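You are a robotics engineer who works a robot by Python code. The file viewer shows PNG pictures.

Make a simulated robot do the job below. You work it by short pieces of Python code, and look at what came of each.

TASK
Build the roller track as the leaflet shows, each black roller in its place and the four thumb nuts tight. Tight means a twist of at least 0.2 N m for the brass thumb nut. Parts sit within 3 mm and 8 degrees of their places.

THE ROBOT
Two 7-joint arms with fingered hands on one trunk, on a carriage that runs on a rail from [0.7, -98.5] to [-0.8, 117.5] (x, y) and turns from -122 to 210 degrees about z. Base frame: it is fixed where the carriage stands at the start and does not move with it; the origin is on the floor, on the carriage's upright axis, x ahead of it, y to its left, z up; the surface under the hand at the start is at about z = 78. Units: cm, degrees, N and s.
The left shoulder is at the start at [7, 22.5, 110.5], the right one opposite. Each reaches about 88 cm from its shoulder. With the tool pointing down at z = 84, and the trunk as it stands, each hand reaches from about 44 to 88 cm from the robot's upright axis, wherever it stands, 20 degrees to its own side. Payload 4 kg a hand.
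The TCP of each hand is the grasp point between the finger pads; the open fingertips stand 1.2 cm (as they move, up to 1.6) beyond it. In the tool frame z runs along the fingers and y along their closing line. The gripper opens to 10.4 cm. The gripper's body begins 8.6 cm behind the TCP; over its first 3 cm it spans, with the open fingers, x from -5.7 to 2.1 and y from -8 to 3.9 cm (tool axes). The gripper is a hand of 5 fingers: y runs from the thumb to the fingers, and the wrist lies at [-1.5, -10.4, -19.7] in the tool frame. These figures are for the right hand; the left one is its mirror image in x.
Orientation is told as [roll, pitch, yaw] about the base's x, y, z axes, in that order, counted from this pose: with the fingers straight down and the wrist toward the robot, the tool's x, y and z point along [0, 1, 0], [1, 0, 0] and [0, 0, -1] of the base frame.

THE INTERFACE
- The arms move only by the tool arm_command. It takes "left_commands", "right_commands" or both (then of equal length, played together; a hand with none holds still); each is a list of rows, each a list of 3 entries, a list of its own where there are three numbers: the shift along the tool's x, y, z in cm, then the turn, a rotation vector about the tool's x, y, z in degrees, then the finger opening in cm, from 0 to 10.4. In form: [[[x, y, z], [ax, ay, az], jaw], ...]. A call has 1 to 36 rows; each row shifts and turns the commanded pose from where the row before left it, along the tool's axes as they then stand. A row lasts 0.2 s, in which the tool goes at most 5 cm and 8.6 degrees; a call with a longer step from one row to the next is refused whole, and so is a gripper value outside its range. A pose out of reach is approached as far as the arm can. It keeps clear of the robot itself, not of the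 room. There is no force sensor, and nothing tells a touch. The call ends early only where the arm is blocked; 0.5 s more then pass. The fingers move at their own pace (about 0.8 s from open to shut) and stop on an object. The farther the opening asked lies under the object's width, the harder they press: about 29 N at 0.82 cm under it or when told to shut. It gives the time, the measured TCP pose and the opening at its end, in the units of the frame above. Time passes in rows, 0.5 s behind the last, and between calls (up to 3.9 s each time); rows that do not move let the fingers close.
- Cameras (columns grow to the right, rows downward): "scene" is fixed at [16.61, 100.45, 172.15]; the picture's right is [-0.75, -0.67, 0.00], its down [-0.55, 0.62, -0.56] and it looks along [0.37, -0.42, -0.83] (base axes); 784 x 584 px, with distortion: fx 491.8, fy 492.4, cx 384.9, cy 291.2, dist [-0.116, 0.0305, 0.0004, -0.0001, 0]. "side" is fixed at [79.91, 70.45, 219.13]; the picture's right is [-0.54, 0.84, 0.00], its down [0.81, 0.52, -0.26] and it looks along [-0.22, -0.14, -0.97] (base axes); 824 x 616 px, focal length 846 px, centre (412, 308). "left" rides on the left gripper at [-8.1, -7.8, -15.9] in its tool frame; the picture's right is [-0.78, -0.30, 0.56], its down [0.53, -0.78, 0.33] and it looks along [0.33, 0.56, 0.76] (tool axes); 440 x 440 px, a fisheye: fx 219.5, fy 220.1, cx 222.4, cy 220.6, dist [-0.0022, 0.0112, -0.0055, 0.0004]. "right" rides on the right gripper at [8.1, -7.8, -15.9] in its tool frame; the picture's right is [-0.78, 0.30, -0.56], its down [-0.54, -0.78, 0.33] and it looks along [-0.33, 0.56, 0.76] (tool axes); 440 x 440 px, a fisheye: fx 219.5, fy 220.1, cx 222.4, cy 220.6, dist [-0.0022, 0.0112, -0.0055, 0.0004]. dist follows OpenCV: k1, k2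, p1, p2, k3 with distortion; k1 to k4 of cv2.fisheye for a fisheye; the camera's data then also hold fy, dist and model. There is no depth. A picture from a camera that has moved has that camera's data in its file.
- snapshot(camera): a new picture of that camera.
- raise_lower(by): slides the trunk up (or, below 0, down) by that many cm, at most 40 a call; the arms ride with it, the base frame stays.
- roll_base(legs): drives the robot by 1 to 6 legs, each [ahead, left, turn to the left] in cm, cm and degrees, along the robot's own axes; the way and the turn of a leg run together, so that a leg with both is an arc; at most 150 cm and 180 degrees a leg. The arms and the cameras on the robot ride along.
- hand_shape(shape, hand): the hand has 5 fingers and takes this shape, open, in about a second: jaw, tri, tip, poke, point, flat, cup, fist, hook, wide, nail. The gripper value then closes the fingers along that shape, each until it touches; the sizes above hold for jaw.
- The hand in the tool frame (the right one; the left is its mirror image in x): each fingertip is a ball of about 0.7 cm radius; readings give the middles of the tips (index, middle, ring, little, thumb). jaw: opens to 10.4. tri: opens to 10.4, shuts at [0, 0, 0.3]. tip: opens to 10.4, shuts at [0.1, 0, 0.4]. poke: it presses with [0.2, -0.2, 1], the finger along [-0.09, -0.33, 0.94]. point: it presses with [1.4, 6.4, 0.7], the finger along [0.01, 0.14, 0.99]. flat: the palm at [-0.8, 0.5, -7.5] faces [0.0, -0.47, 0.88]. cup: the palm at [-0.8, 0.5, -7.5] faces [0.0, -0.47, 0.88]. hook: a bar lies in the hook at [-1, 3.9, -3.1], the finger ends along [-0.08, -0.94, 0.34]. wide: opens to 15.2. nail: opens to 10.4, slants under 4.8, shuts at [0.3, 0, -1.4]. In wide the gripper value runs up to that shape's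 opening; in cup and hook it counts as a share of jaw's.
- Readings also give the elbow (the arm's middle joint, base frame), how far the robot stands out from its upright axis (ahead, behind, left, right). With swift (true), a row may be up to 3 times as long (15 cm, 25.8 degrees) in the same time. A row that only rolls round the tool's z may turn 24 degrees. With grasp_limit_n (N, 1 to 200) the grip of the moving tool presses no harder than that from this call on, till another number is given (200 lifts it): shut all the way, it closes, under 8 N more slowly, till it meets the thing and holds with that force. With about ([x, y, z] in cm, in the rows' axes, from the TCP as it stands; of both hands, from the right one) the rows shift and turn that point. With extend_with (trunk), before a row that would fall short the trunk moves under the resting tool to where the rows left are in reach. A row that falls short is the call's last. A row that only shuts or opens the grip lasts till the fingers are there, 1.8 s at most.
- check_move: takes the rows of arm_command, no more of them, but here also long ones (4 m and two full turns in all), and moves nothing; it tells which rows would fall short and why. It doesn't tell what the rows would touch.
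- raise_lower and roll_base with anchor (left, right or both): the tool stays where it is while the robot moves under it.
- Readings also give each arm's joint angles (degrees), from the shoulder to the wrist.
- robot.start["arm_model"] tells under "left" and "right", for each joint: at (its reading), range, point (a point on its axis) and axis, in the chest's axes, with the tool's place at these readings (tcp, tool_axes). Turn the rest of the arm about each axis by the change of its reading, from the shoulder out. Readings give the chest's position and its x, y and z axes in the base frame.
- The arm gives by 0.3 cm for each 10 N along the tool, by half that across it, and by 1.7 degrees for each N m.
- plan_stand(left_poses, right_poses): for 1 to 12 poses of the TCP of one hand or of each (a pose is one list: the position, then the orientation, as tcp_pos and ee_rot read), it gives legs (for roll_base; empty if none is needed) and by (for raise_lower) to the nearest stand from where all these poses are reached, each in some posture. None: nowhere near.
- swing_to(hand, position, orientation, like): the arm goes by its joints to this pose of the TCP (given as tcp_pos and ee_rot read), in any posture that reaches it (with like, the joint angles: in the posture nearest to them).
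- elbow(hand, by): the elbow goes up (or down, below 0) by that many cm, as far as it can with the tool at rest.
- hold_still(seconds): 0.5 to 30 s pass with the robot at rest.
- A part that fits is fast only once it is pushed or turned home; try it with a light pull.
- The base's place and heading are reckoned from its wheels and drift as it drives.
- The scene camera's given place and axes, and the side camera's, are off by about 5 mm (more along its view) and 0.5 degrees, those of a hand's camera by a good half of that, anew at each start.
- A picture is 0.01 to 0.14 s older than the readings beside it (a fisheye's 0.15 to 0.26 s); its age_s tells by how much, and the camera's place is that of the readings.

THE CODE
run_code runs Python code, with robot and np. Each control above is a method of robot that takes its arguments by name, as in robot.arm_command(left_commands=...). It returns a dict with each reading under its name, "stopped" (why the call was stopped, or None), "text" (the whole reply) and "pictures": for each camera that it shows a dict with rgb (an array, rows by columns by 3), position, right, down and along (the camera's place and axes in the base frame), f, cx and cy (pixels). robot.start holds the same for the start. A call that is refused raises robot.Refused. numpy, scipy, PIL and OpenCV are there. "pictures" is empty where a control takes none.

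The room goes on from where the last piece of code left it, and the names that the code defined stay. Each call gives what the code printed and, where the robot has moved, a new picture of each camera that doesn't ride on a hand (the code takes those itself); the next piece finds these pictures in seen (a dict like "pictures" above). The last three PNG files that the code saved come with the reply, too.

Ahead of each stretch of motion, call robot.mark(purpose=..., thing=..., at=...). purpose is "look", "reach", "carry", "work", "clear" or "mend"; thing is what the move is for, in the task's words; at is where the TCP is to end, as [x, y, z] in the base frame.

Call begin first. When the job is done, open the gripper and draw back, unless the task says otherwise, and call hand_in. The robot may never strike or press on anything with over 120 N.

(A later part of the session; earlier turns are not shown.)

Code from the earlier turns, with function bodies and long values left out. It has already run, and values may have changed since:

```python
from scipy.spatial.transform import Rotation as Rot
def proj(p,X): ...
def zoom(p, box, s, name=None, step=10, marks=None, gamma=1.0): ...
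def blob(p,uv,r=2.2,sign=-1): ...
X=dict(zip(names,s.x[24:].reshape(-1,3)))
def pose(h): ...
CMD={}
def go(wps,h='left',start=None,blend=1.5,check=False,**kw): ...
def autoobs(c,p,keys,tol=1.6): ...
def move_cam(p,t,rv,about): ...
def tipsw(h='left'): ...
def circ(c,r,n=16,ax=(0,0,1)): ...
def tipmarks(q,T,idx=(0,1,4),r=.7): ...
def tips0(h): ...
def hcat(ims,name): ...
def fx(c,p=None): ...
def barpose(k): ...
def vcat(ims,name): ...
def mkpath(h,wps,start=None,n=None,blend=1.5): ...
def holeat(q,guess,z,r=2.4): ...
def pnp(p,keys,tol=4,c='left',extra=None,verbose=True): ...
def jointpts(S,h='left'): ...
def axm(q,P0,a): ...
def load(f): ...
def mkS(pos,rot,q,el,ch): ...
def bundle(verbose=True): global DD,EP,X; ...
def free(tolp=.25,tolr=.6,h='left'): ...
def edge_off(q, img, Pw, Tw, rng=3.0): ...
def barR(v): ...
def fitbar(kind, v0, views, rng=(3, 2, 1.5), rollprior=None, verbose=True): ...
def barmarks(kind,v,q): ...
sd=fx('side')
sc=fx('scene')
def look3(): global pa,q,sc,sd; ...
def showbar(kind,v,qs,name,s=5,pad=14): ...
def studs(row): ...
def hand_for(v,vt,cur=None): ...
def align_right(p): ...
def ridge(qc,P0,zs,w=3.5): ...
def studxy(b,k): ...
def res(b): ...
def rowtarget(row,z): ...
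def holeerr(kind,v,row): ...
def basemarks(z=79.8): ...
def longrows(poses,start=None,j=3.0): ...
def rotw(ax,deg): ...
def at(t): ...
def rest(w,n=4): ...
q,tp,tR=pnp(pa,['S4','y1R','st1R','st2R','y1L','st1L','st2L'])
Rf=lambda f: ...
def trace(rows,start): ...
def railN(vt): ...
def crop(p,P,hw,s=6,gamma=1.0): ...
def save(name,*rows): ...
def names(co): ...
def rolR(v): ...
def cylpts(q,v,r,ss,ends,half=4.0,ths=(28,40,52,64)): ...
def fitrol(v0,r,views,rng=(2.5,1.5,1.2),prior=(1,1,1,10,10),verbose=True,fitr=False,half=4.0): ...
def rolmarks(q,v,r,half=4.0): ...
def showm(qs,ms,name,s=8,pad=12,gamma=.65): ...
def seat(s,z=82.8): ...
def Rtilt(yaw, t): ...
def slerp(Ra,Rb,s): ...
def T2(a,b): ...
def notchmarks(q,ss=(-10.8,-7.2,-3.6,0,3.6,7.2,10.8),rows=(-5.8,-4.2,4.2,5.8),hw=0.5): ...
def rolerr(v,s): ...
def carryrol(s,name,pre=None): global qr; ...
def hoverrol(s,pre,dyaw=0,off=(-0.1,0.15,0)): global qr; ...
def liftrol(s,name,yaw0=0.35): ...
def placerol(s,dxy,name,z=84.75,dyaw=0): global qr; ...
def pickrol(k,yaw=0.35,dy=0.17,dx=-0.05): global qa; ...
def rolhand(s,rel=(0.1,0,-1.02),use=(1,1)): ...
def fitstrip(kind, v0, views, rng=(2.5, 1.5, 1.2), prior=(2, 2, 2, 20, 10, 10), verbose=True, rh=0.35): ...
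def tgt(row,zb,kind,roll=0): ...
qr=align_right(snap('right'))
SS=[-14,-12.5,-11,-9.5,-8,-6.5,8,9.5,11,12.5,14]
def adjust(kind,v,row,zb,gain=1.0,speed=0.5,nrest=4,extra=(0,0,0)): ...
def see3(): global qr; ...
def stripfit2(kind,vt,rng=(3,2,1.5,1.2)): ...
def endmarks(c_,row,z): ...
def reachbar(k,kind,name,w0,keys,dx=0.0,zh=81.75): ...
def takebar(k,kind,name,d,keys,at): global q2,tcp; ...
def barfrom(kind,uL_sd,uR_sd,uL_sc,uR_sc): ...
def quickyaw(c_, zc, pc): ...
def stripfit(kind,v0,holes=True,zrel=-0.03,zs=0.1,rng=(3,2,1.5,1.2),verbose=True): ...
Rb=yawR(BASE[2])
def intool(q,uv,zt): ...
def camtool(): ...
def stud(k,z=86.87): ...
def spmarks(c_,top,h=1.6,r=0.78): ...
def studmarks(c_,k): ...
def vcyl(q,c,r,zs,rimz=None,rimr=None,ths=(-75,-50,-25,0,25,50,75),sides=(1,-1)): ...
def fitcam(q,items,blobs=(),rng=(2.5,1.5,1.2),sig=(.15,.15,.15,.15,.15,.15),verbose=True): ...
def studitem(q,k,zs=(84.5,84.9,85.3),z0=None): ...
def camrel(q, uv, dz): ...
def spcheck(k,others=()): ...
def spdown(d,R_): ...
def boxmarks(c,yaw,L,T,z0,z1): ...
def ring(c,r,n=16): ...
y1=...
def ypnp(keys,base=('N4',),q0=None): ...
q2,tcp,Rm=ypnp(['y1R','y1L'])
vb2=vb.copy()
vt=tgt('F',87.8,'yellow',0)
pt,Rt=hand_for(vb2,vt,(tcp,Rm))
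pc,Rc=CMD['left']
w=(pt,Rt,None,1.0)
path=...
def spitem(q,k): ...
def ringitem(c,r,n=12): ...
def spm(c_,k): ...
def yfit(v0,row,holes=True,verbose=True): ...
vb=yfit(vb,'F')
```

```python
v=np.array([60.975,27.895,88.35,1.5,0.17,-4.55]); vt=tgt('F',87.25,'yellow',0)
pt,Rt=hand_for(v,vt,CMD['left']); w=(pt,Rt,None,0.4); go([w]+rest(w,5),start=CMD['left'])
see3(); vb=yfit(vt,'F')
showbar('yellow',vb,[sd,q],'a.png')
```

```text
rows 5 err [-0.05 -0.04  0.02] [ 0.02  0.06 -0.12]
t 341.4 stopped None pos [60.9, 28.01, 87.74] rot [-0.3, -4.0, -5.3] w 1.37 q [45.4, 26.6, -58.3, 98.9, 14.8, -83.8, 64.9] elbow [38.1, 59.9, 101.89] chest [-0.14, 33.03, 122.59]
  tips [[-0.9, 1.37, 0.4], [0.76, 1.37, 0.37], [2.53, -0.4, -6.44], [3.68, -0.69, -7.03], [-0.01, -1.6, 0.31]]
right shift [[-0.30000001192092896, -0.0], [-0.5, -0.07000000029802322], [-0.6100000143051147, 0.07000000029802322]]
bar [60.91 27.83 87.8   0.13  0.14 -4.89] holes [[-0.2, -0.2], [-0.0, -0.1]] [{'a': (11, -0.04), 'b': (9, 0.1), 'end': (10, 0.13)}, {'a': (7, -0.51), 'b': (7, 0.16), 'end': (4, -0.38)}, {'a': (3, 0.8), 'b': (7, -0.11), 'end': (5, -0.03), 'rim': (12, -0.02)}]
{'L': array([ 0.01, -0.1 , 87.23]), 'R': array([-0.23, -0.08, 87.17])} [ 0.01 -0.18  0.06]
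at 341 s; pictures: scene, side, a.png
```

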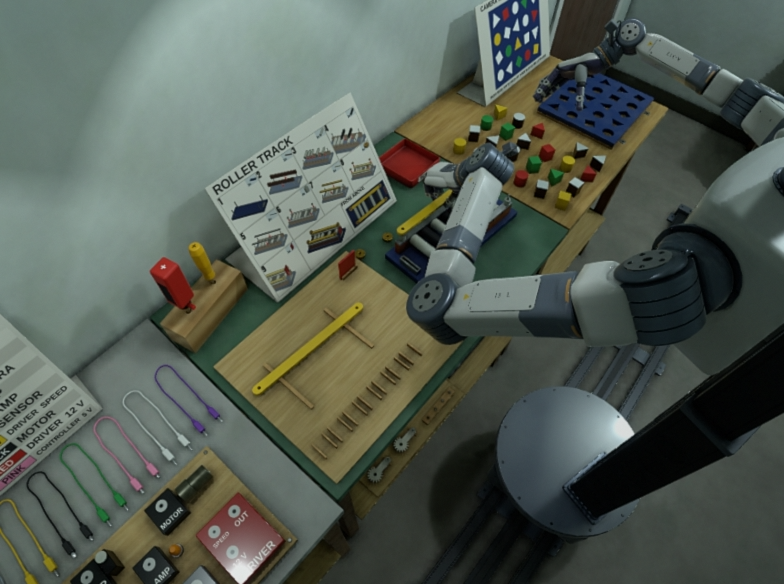

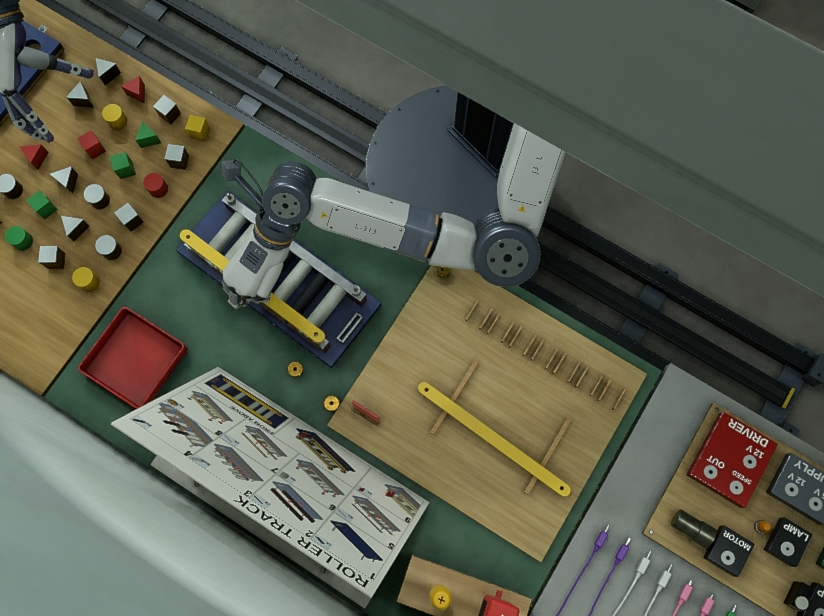

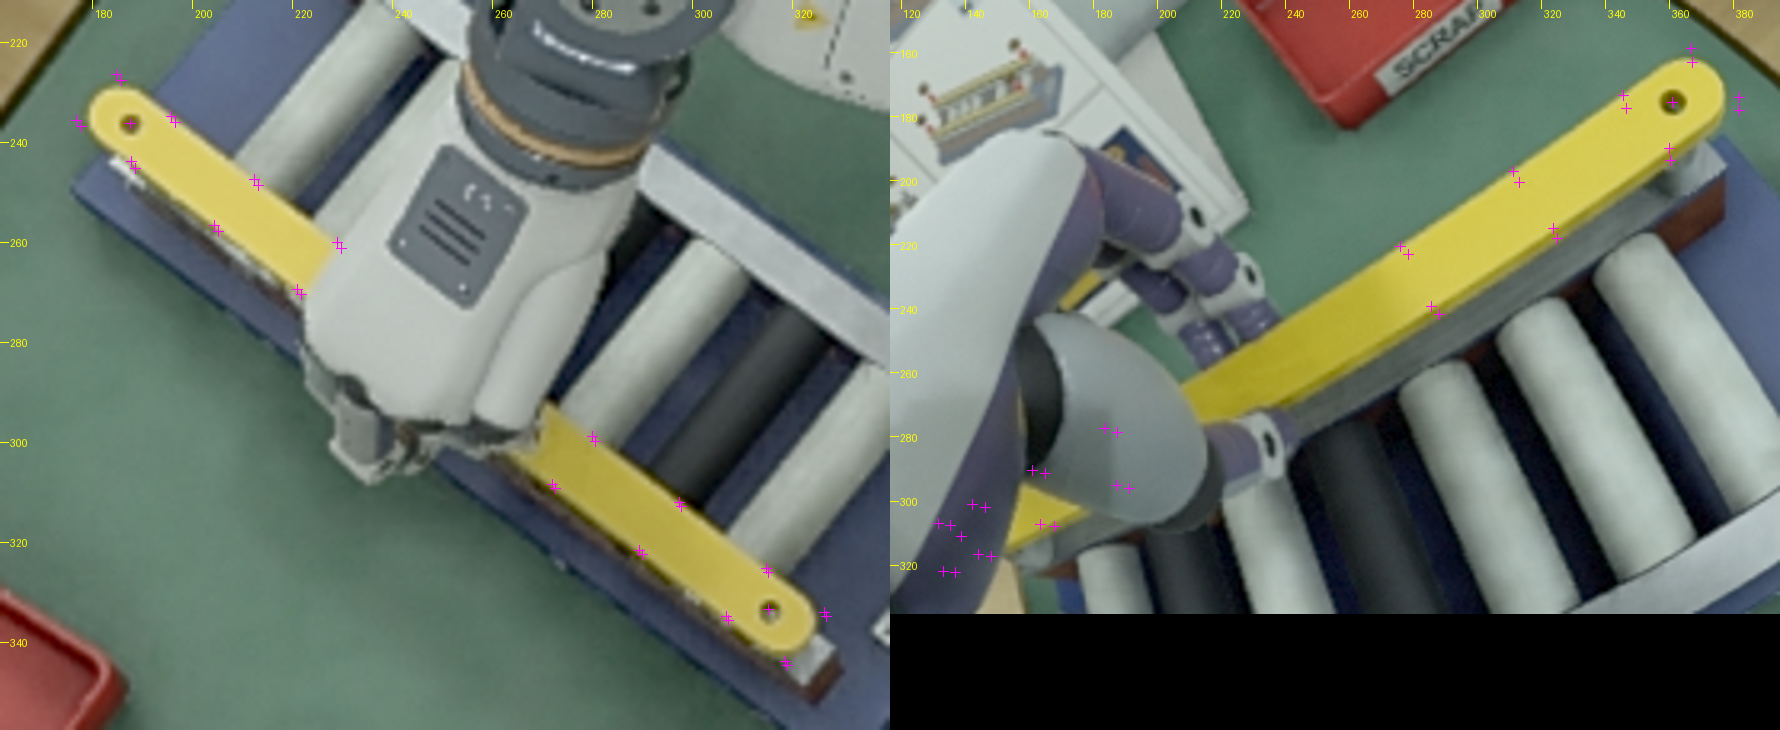

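```python
vb1=yfit(vb,'F',holes=False)
v=(vb+vb1)/2; v[3]=0; v[4]=0.1; v[0]+=0.03; vt=tgt('F',87.1,'yellow',0)
pt,Rt=hand_for(v,vt,CMD['left']); w=(pt,Rt,None,0.4); go([w]+rest(w,8),start=CMD['left'])
see3(); vb=yfit(vt,'F'); vb1=yfit(vb,'F',holes=False); print(blob(q,(360.5,174.5),5))
```

```text
bar [61.03 27.89 87.93 16.85 -0.1  -4.81] holes [] [{'a': (11, -0.0), 'b': (10, 0.18), 'end': (10, 0.01)}, {'a': (7, 0.27), 'b': (7, -0.04), 'end': (5, -0.36)}, {'a': (7, -0.1), 'b': (7, 0.0), 'end': (4, 0.04)}]
{'L': array([-0.06, -0.03, 87.33]), 'R': array([-0.26, -0.01, 87.38])} [ 0.13 -0.12  0.19]
rows 5 err [ 0.02 -0.04 -0.22] [0.02 0.06 0.01]
t 342.5 stopped None pos [60.99, 28.07, 87.34] rot [-0.4, -4.0, -4.7] w 1.37 q [45.2, 26.5, -58.3, 98.4, 14.5, -83.8, 65.2] elbow [37.81, 60.47, 101.33] chest [-0.14, 33.03, 122.59]
  tips [[-0.9, 1.37, 0.4], [0.76, 1.37, 0.37], [2.53, -0.4, -6.44], [3.68, -0.69, -7.03], [-0.01, -1.6, 0.31]]
right shift [[-0.3400000035762787, -0.019999999552965164], [-0.5400000214576721, -0.019999999552965164], [-0.6499999761581421, 0.07000000029802322]]
bar [61.11 27.94 87.62 15.8   0.19 -4.38] holes [[-0.5, 0.0], [-0.0, 0.6]] [{'a': (11, -0.04), 'b': (9, 0.05), 'end': (10, -0.17)}, {'a': (7, 0.22), 'b': (7, -0.07), 'end': (5, -0.38)}, {'a': (6, -0.19), 'b': (7, -0.02), 'end': (2, 0.58), 'rim': (4, -0.03)}]
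{'L': array([-0.08,  0.03, 87.09]), 'R': array([-0.07,  0.03, 87.  ])} [ 0.12 -0.13  0.28]
bar [61.11 27.89 87.61 16.45  0.11 -4.37] holes [] [{'a': (11, -0.03), 'b': (9, 0.1), 'end': (10, 0.05)}, {'a': (7, 0.19), 'b': (7, -0.11), 'end': (5, -0.31)}, {'a': (7, -0.07), 'b': (7, 0.01), 'end': (1, 0.7)}]
{'L': array([-0.08, -0.02, 87.06]), 'R': array([-0.07, -0.02, 87.01])} [ 0.12 -0.18  0.27]
[361.03 175.38]
at 343 s; pictures: scene, side
```

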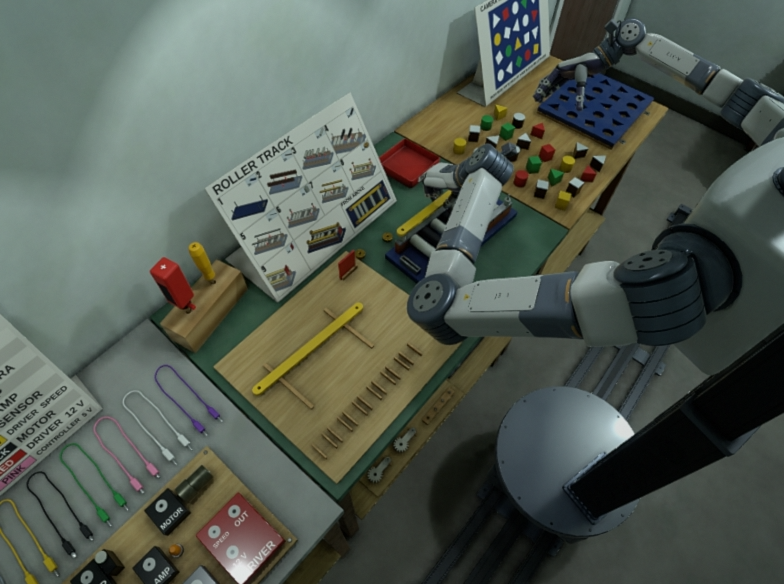

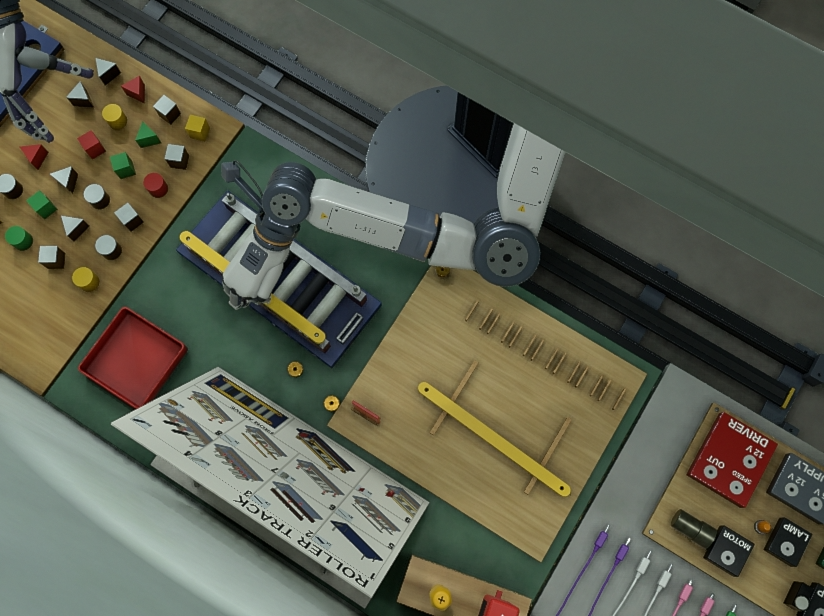

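```python
def yfit(v0,row,holes=True,verbose=True):
    h=(1,-1) if holes else (); v0=np.array(v0,float); v0[3]=0
    v=fitstrip('yellow',v0,[(sd,h,(),SS,(1,-1)),(sc,(),(),[5,6.5,8,9.5,11,12.5,14],(1,)),(q,(),(-1,) if holes else (),[-14,-12.5,-11,-9,-7,-5,-3.5],(-1,))],prior=(2,2,2,.3,3,10),rng=(3,2,1.5,1.2),verbose=verbose)
    print(holeerr('yellow',v,row), v[:3]-pose('left')[0]); return v
vb=yfit(vt,'F',holes=False)
save('a.png',[crop(sd,stud(k,87.5),12,20,.8) for k in ('FL','FR')]+[crop(q,stud('FR',87),30,8,.8)],[crop(sc,stud('FL',87),12,20,.8),crop(qr,stud('FR',87),12,20,.8)])
```

```text
bar [61.   27.85 87.51  0.01  0.72 -4.49] holes [] [{'a': (11, -0.03), 'b': (9, 0.04), 'end': (10, 0.03)}, {'a': (7, -0.22), 'b': (7, 0.35), 'end': (5, -0.19)}, {'a': (4, 0.52), 'b': (7, -0.3), 'end': (1, 0.69)}]
{'L': array([ 0.01, -0.07, 87.08]), 'R': array([-0.04, -0.06, 86.73])} [ 0.01 -0.22  0.17]
at 343 s; pictures: a.png
```

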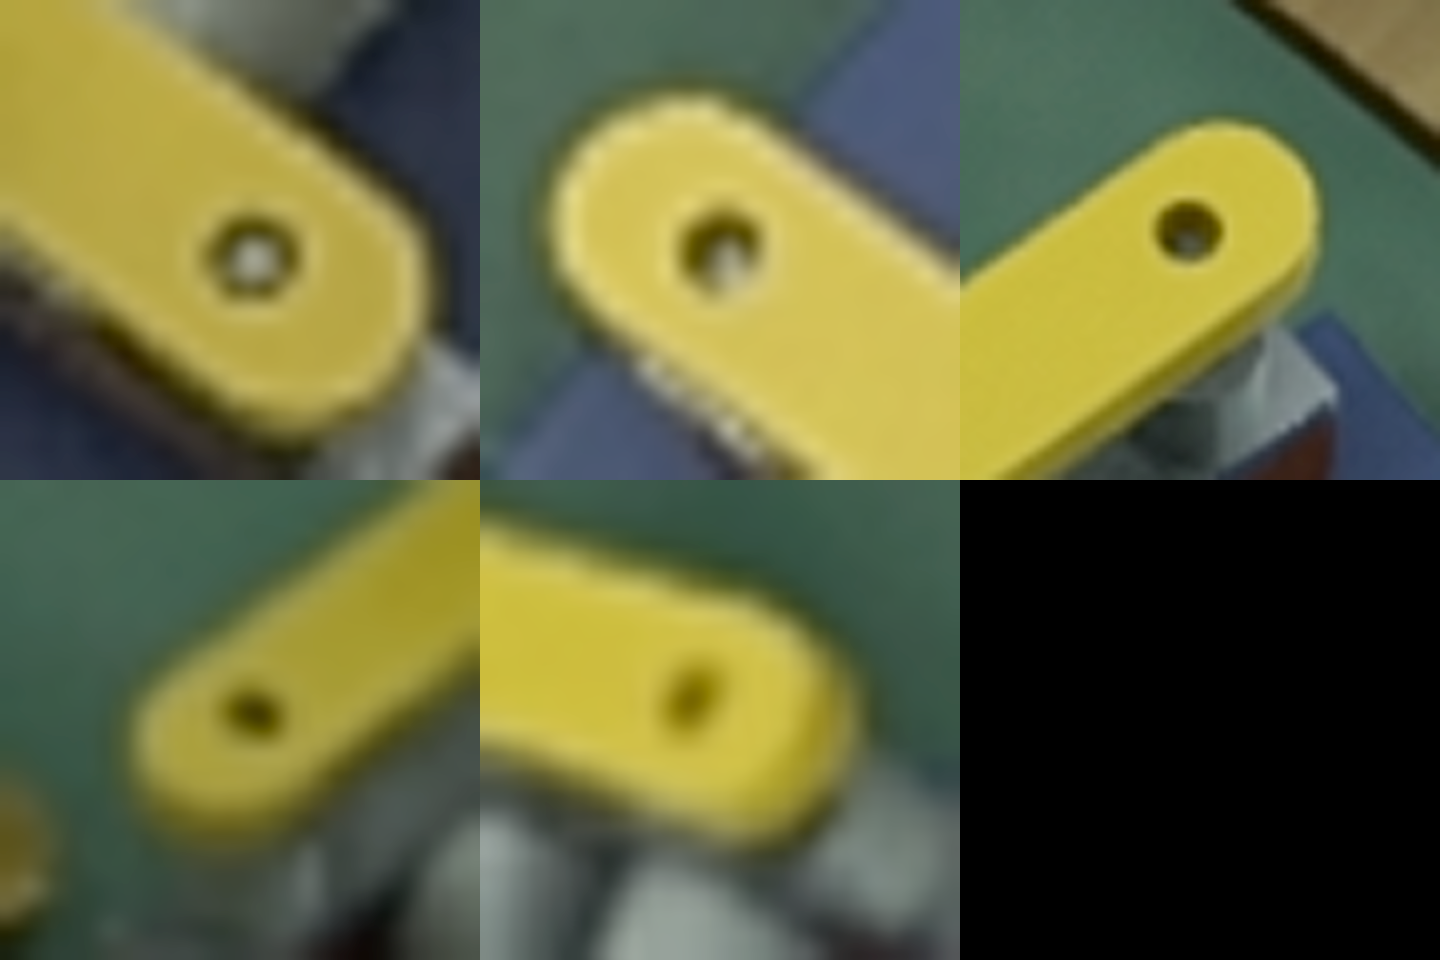

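```python
pc,Rc=CMD['left']; w=(pc+[0,0,-0.9],Rc,None,0.25); go([w]+rest(w,3),start=CMD['left'])
see3(); vb=yfit(vb-[0,0,.8,0,0.5,0],'F',holes=False); print(blob(q,(360.5,174.5),5))
save('a.png',[crop(sd,stud(k,86.7),12,20,.8) for k in ('FL','FR')]+[crop(q,stud('FR',86.5),30,8,.8)],[crop(sc,stud('FL',86.5),12,20,.8),crop(qr,stud('FR',86.5),12,20,.8)])
```

```text
rows 7 err [ 0.09  0.   -0.08] [0.02 0.06 0.11]
t 344.0 stopped None pos [61.06, 28.11, 86.58] rot [-0.4, -4.0, -4.6] w 1.38 q [45.3, 26.7, -59.6, 97.8, 14.3, -82.6, 66.3] elbow [37.99, 60.29, 101.08] chest [-0.14, 33.04, 122.56]
  tips [[-0.9, 1.37, 0.4], [0.76, 1.37, 0.37], [2.53, -0.4, -6.44], [3.68, -0.69, -7.03], [-0.01, -1.6, 0.31]]
right shift [[-0.3400000035762787, -0.019999999552965164], [-0.550000011920929, -0.03999999910593033], [-0.6200000047683716, 0.03999999910593033]]
bar [60.98 28.08 86.76 -0.04 -0.51 -4.4 ] holes [] [{'a': (11, 0.0), 'b': (11, 0.0), 'end': (7, -0.11)}, {'a': (6, -0.44), 'b': (7, 0.12), 'end': (1, -0.48)}, {'a': (7, 0.5), 'b': (7, -0.13), 'end': (5, 0.04)}]
{'L': array([-0.03,  0.15, 86.04]), 'R': array([-0.04,  0.15, 86.29])} [-0.08 -0.03  0.18]
[361.05 176.06]
at 344 s; pictures: scene, side, a.png
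```

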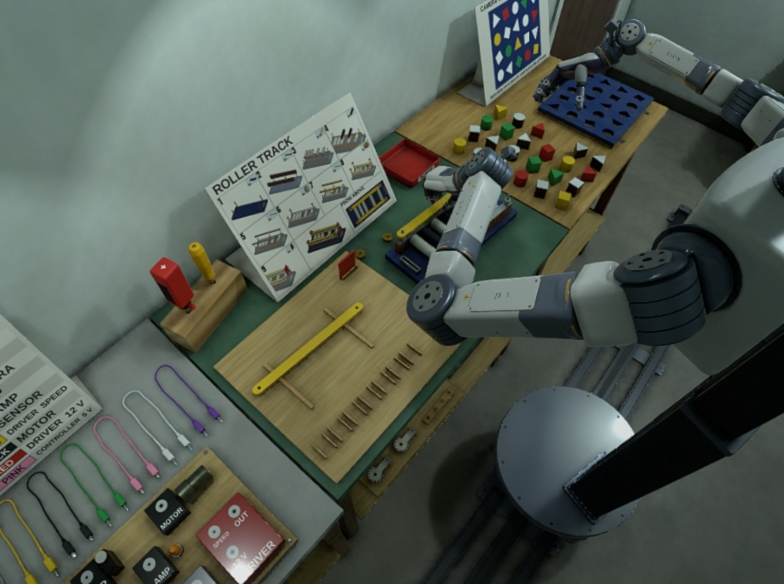

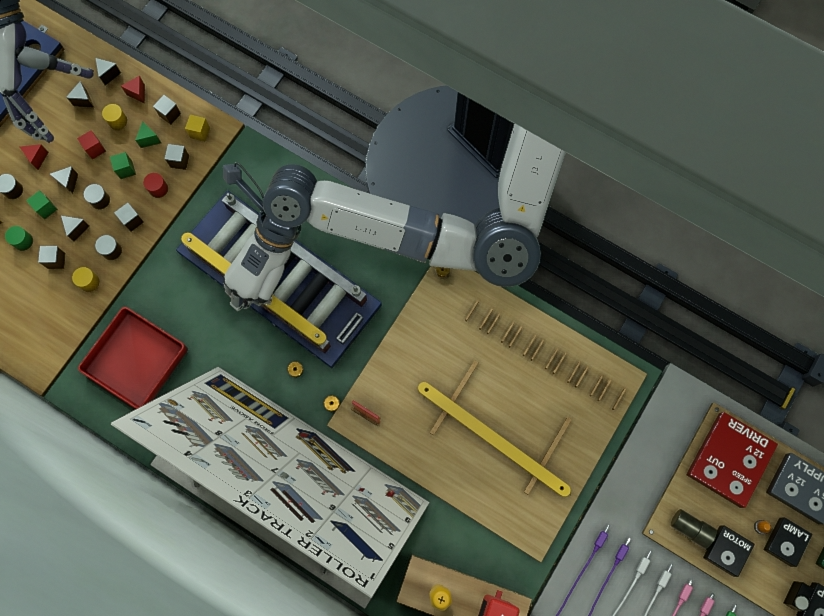

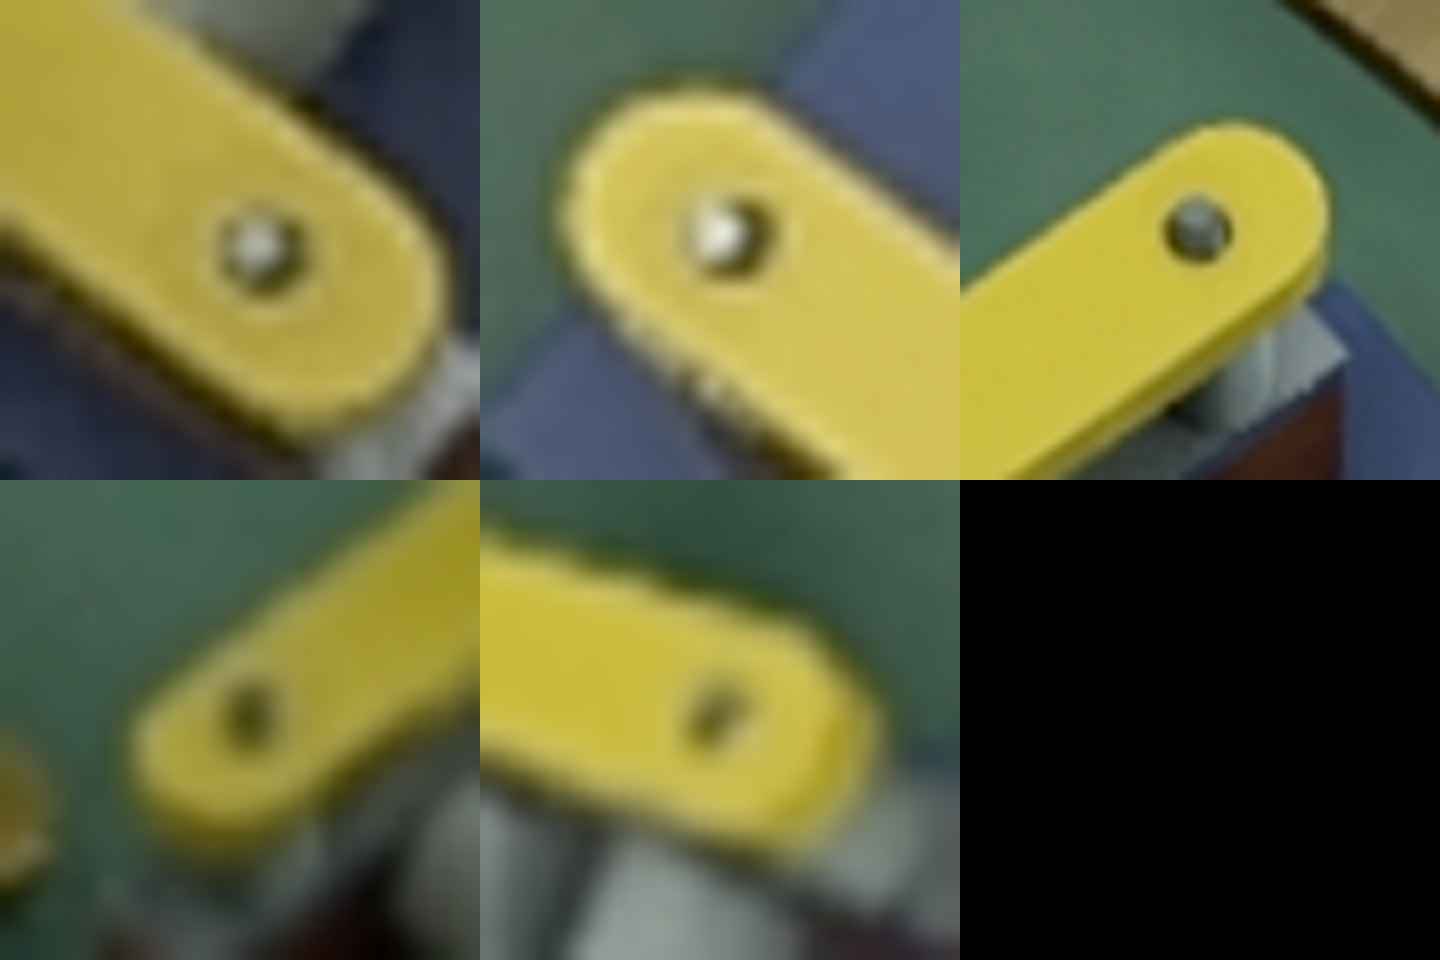

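```python
pc,Rc=CMD['left']; c0=pc+[0.0,-0.09,0]
wp=[(c0+[0,0,-.15],Rc,None,.12)]+[(c0+[0.05*np.cos(a),0.05*np.sin(a),-z],Rc,None,.12) for a,z in zip(np.radians([0,120,240,360]),[.3,.38,.46,.54])]
w=(c0+[0,0,-.7],Rc,None,.15)
go(wp+[w]+rest(w,3),start=CMD['left'],blend=0)
see3(); vb=yfit(tgt('F',85.5,'yellow'),'F',holes=False); print(blob(q,(360.5,174.5),5))
save('a.png',[crop(sd,stud(k,86.2),12,20,.8) for k in ('FL','FR')]+[crop(q,stud('FR',86),30,8,.8)],[crop(sc,stud('FL',86),12,20,.8),crop(qr,stud('FR',86),12,20,.8)])
```

```text
rows 8 err [ 0.08 -0.05  0.19] [ 0.01 -0.04  0.01]
t 345.7 stopped None pos [61.05, 27.97, 86.15] rot [-0.4, -4.1, -4.7] w 1.38 q [44.9, 26.5, -59.7, 97.1, 13.8, -81.9, 66.4] elbow [37.98, 60.32, 100.82] chest [-0.32, 32.92, 122.45]
  tips [[-0.9, 1.37, 0.4], [0.76, 1.37, 0.37], [2.53, -0.4, -6.44], [3.68, -0.69, -7.03], [0.05, -1.66, 0.3]]
right shift [[-0.3199999928474426, -0.019999999552965164], [-0.49000000953674316, -0.09000000357627869], [-0.5699999928474426, -0.0]]
bar [61.01 27.79 86.37  0.    1.24 -4.51] holes [] [{'a': (11, -0.01), 'b': (11, 0.04), 'end': (10, 0.04)}, {'a': (7, -0.1), 'b': (7, 0.56), 'end': (5, -0.28)}, {'a': (5, 0.2), 'b': (5, -0.28), 'end': (4, 0.39)}]
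{'L': array([ 0.02, -0.13, 86.06]), 'R': array([-0.04, -0.12, 85.48])} [-0.04 -0.18  0.22]
[360.41 176.02]
at 346 s; pictures: scene, side, a.png
```

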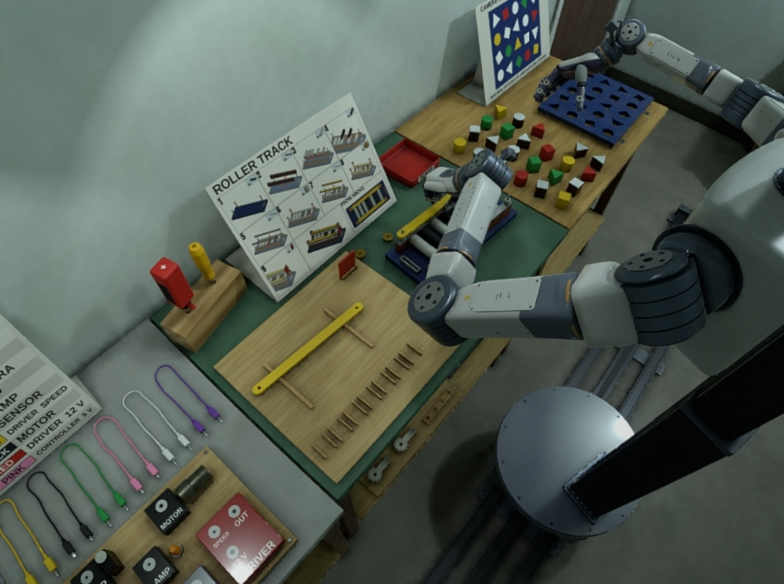

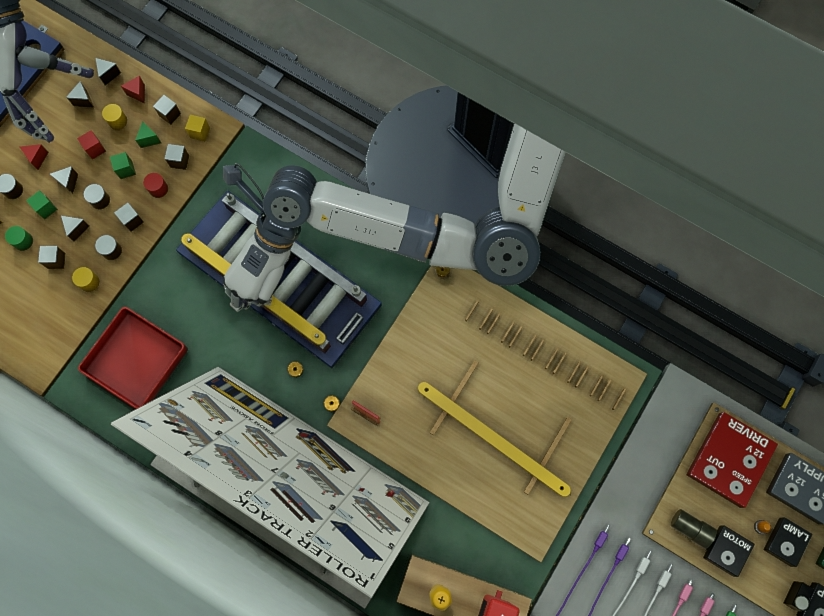

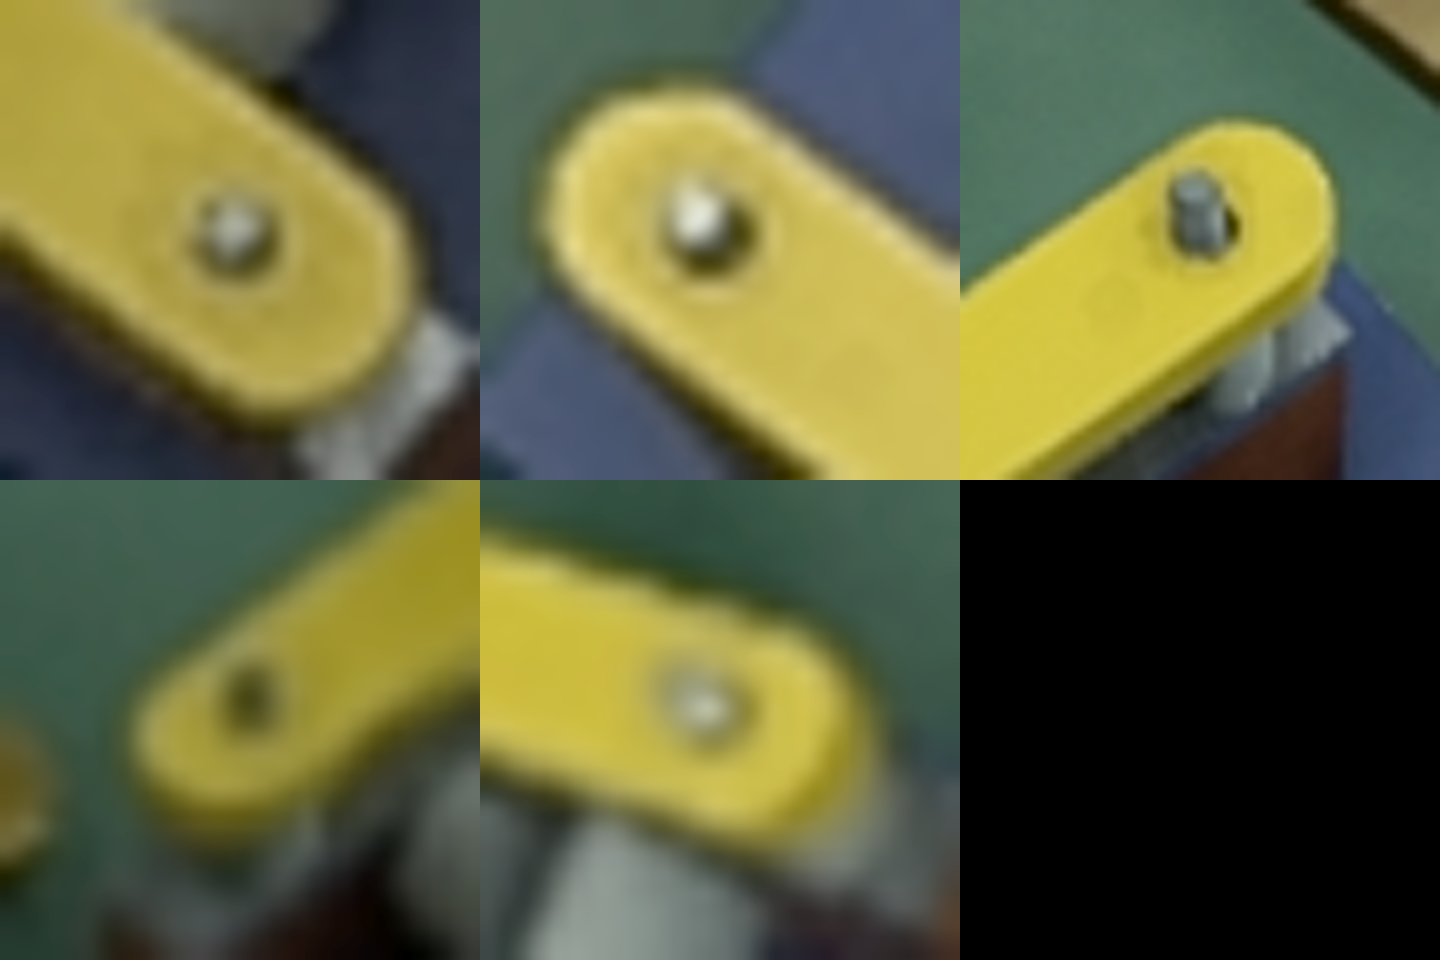

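```python
pc,Rc=CMD['left']
w=(pc+[0.0,0.07,0.14],Rc,None,.07)
go([w]+rest(w,5),start=CMD['left'],blend=0)
def yview(row,z=86.2):
    save('a.png',[crop(sd,stud(row+e,z),12,20,.8) for e in 'LR']+[crop(q,stud(row+'R',z-.2),20,12,.8)],[crop(sc,stud(row+'L',z-.2),12,20,.8),crop(qr,stud(row+'R',z-.2),12,20,.8),crop(q,stud(row+'L',z-.2),20,12,.8)])
see3(); vb=yfit(tgt('F',85.7,'yellow'),'F',holes=False); yview('F')
```

```text
rows 4 err [ 0.06 -0.1   0.08] [0.02 0.06 0.11]
t 346.6 stopped None pos [61.03, 27.99, 86.18] rot [-0.4, -4.0, -4.6] w 1.37 q [44.9, 26.5, -59.6, 97.3, 13.9, -82.1, 66.3] elbow [37.72, 60.0, 101.08] chest [-0.28, 32.9, 122.44]
  tips [[-0.9, 1.37, 0.4], [0.76, 1.37, 0.37], [2.53, -0.4, -6.44], [3.68, -0.69, -7.03], [0.05, -1.66, 0.3]]
right shift [[-0.3700000047683716, -0.07000000029802322], [-0.5099999904632568, -0.18000000715255737], [-0.5899999737739563, -0.09000000357627869]]
bar [60.99 27.81 86.37  0.    1.25 -4.51] holes [] [{'a': (11, -0.06), 'b': (11, 0.01), 'end': (10, -0.01)}, {'a': (7, -0.12), 'b': (7, 0.6), 'end': (5, -0.31)}, {'a': (4, 0.27), 'b': (5, -0.35), 'end': (5, 0.65)}]
{'L': array([ 0.  , -0.1 , 86.07]), 'R': array([-0.06, -0.09, 85.48])} [-0.04 -0.18  0.19]
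at 347 s; pictures: scene, side, a.png
```

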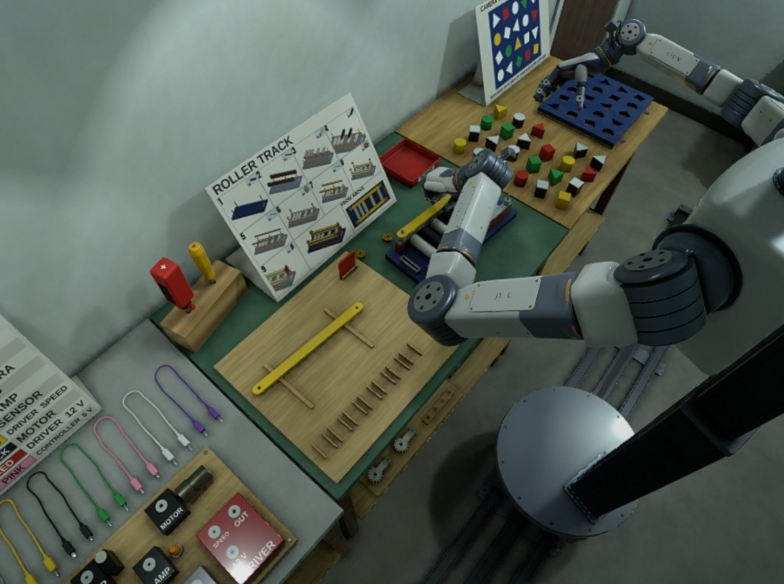

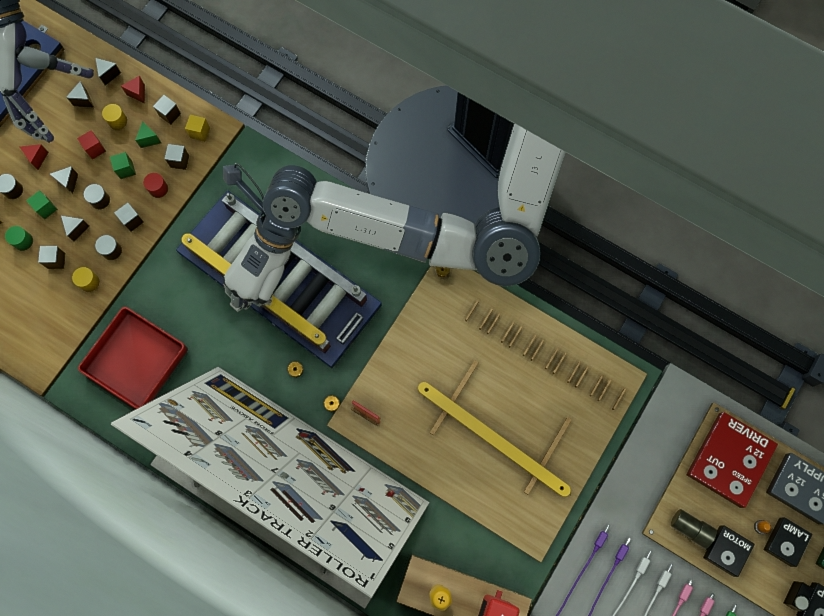

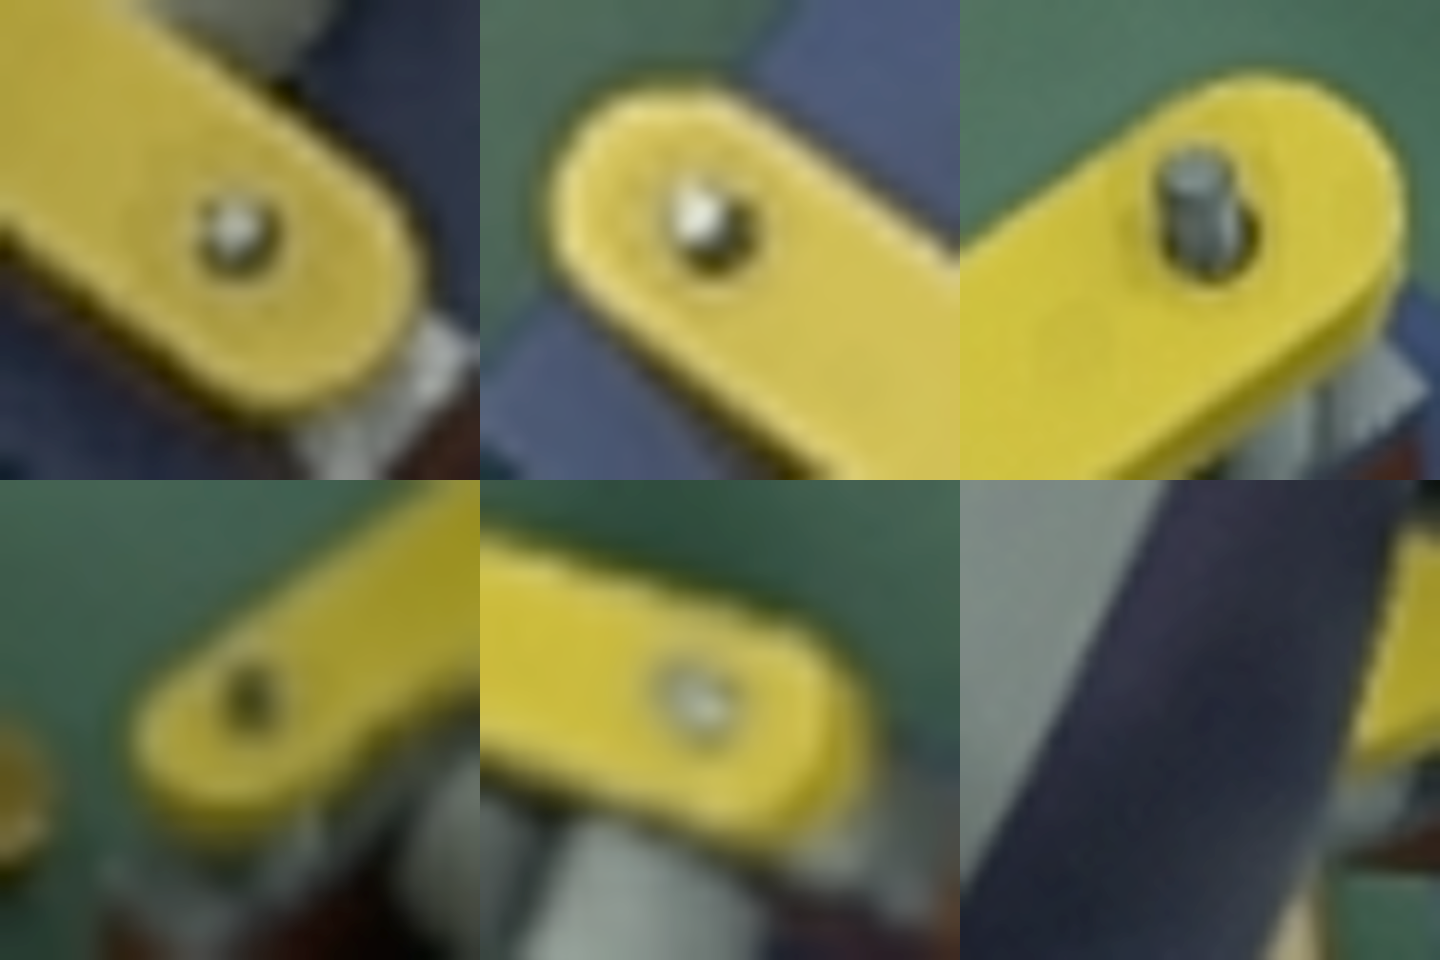

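```python
u0=np.round(proj(q,stud('FR',86.0)))-20
tipuv=u0+(np.array([1192-960,175])+.5)/12-.5; holeuv=u0+(np.array([1211-960,236])+.5)/12-.5
print(tipuv,proj(q,stud('FR')),holeuv,[ (z,(proj(q,stud('FR',z))-proj(q,stud('FR'))).round(2)) for z in (86.4,86.1)],holeuv-tipuv)
for zL in (85.5,85.8,86.1):
    v=tgt('F',(zL+85.5)/2,'yellow'); v[4]=np.degrees((zL-85.5)/27); R_=barR(v); out=[]
    for x_,z_ in ((1,0),(-1,-.6)):
        L=np.array([[x_,s_,z_] for s_ in (9,10,11,12,13,14)]); P=v[:3]+L@R_.T
        uv,n,ok=edge_off(sc,sc['rgb'].astype(np.float32),P,np.tile(R_[:,1],(len(L),1)),2); out.append(np.median(((proj(sc,P)-uv)*n).sum(1)[ok]) if ok.any() else np.nan)
    print(zL,np.round(out,2))
v=y1.copy(); v[:2]=(X['y1L']+X['y1R'])[:2]/2; d=X['y1L']-X['y1R']; v[5]=np.degrees(np.arctan2(-d[0],d[1])); R_=barR(v); out=[]
for x_,z_ in ((1,0),(-1,-.6)):
    L=np.array([[x_,s_,z_] for s_ in (-14,-13,-12,-11,-6,-4)]); P=v[:3]+L@R_.T
    uv,n,ok=edge_off(sc,sc['rgb'].astype(np.float32),P,np.tile(R_[:,1],(len(L),1)),2); out.append(np.median(((proj(sc,P)-uv)*n).sum(1)[ok]))
print('flat ref',out)
```

```text
[359.88 171.12] [360.56 171.23] [361.46 176.21] [(86.4, array([0.42, 3.38])), (86.1, array([0.67, 5.47]))] [1.58 5.08]
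85.5 [-0.51 -0.85]
85.8 [ 0.08 -0.42]
86.1 [0.68 0.15]
flat ref [np.float64(-0.057070637187498344), np.float64(-1.1213775985134626)]
at 347 s; pictures: none, as the robot has not moved
```

```python
pc,Rc=CMD['left']; ax=Rb[:,1]
Rn=rotw(ax,-0.7)@Rc
wp=[(pc+0.1*ax+[0,0,-.04],slerp(Rc,Rn,.5),None,.05),(pc-0.12*ax+[0,0,-.1],Rn,None,.06)]
w=(pc+[0,0,-.14],Rn,None,.06)
print((Rn@Rc.T@np.array([0,13.5,0]))[2])
go(wp+[w]+rest(w,4),start=CMD['left'],blend=0)
def yends(row):
    out=[]
    for zL in (85.5,85.8):
        v=tgt(row,(zL+85.5)/2,'yellow'); v[4]=np.degrees((zL-85.5)/27); R_=barR(v); o=[]
        for x_,z_ in ((1,0),(-1,-.6)):
            L=np.array([[x_,s_,z_] for s_ in (9,10,11,12,13,14)]); P=v[:3]+L@R_.T
            uv,n,ok=edge_off(sc,sc['rgb'].astype(np.float32),P,np.tile(R_[:,1],(len(L),1)),2); o.append(np.median(((proj(sc,P)-uv)*n).sum(1)[ok]) if ok.any() else np.nan)
        print(zL,np.round(o,2))
see3(); vb=yfit(tgt('F',85.6,'yellow'),'F',holes=False); yview('F'); yends('F')
```

```text
-0.16444752907483892
rows 10 err [ 0.06 -0.09  0.17] [ 0.01 -0.14 -0.14]
t 348.7 stopped None pos [61.03, 28.0, 86.13] rot [-1.1, -4.2, -4.8] w 1.48 q [44.5, 26.9, -59.3, 97.5, 14.1, -81.3, 66.4] elbow [37.8, 60.52, 100.64] chest [-0.3, 32.91, 122.44]
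  tips [[-0.9, 1.37, 0.4], [0.76, 1.37, 0.37], [2.53, -0.4, -6.44], [3.68, -0.69, -7.03], [-0.01, -1.54, 0.34]]
right shift [[-0.27000001072883606, -0.07000000029802322], [-0.4300000071525574, -0.2199999988079071], [-0.5299999713897705, -0.09000000357627869]]
bar [60.98 27.83 86.34  0.01  1.4  -4.5 ] holes [] [{'a': (11, -0.05), 'b': (11, 0.0), 'end': (10, -0.01)}, {'a': (7, -0.23), 'b': (7, 0.57), 'end': (5, -0.24)}, {'a': (6, 0.26), 'b': (4, -0.36), 'end': (2, 0.3)}]
{'L': array([-0.02, -0.08, 86.07]), 'R': array([-0.07, -0.07, 85.41])} [-0.05 -0.17  0.21]
85.5 [-0.37 -1.07]
85.8 [ 0.24 -0.51]
at 349 s; pictures: scene, side, a.png
```

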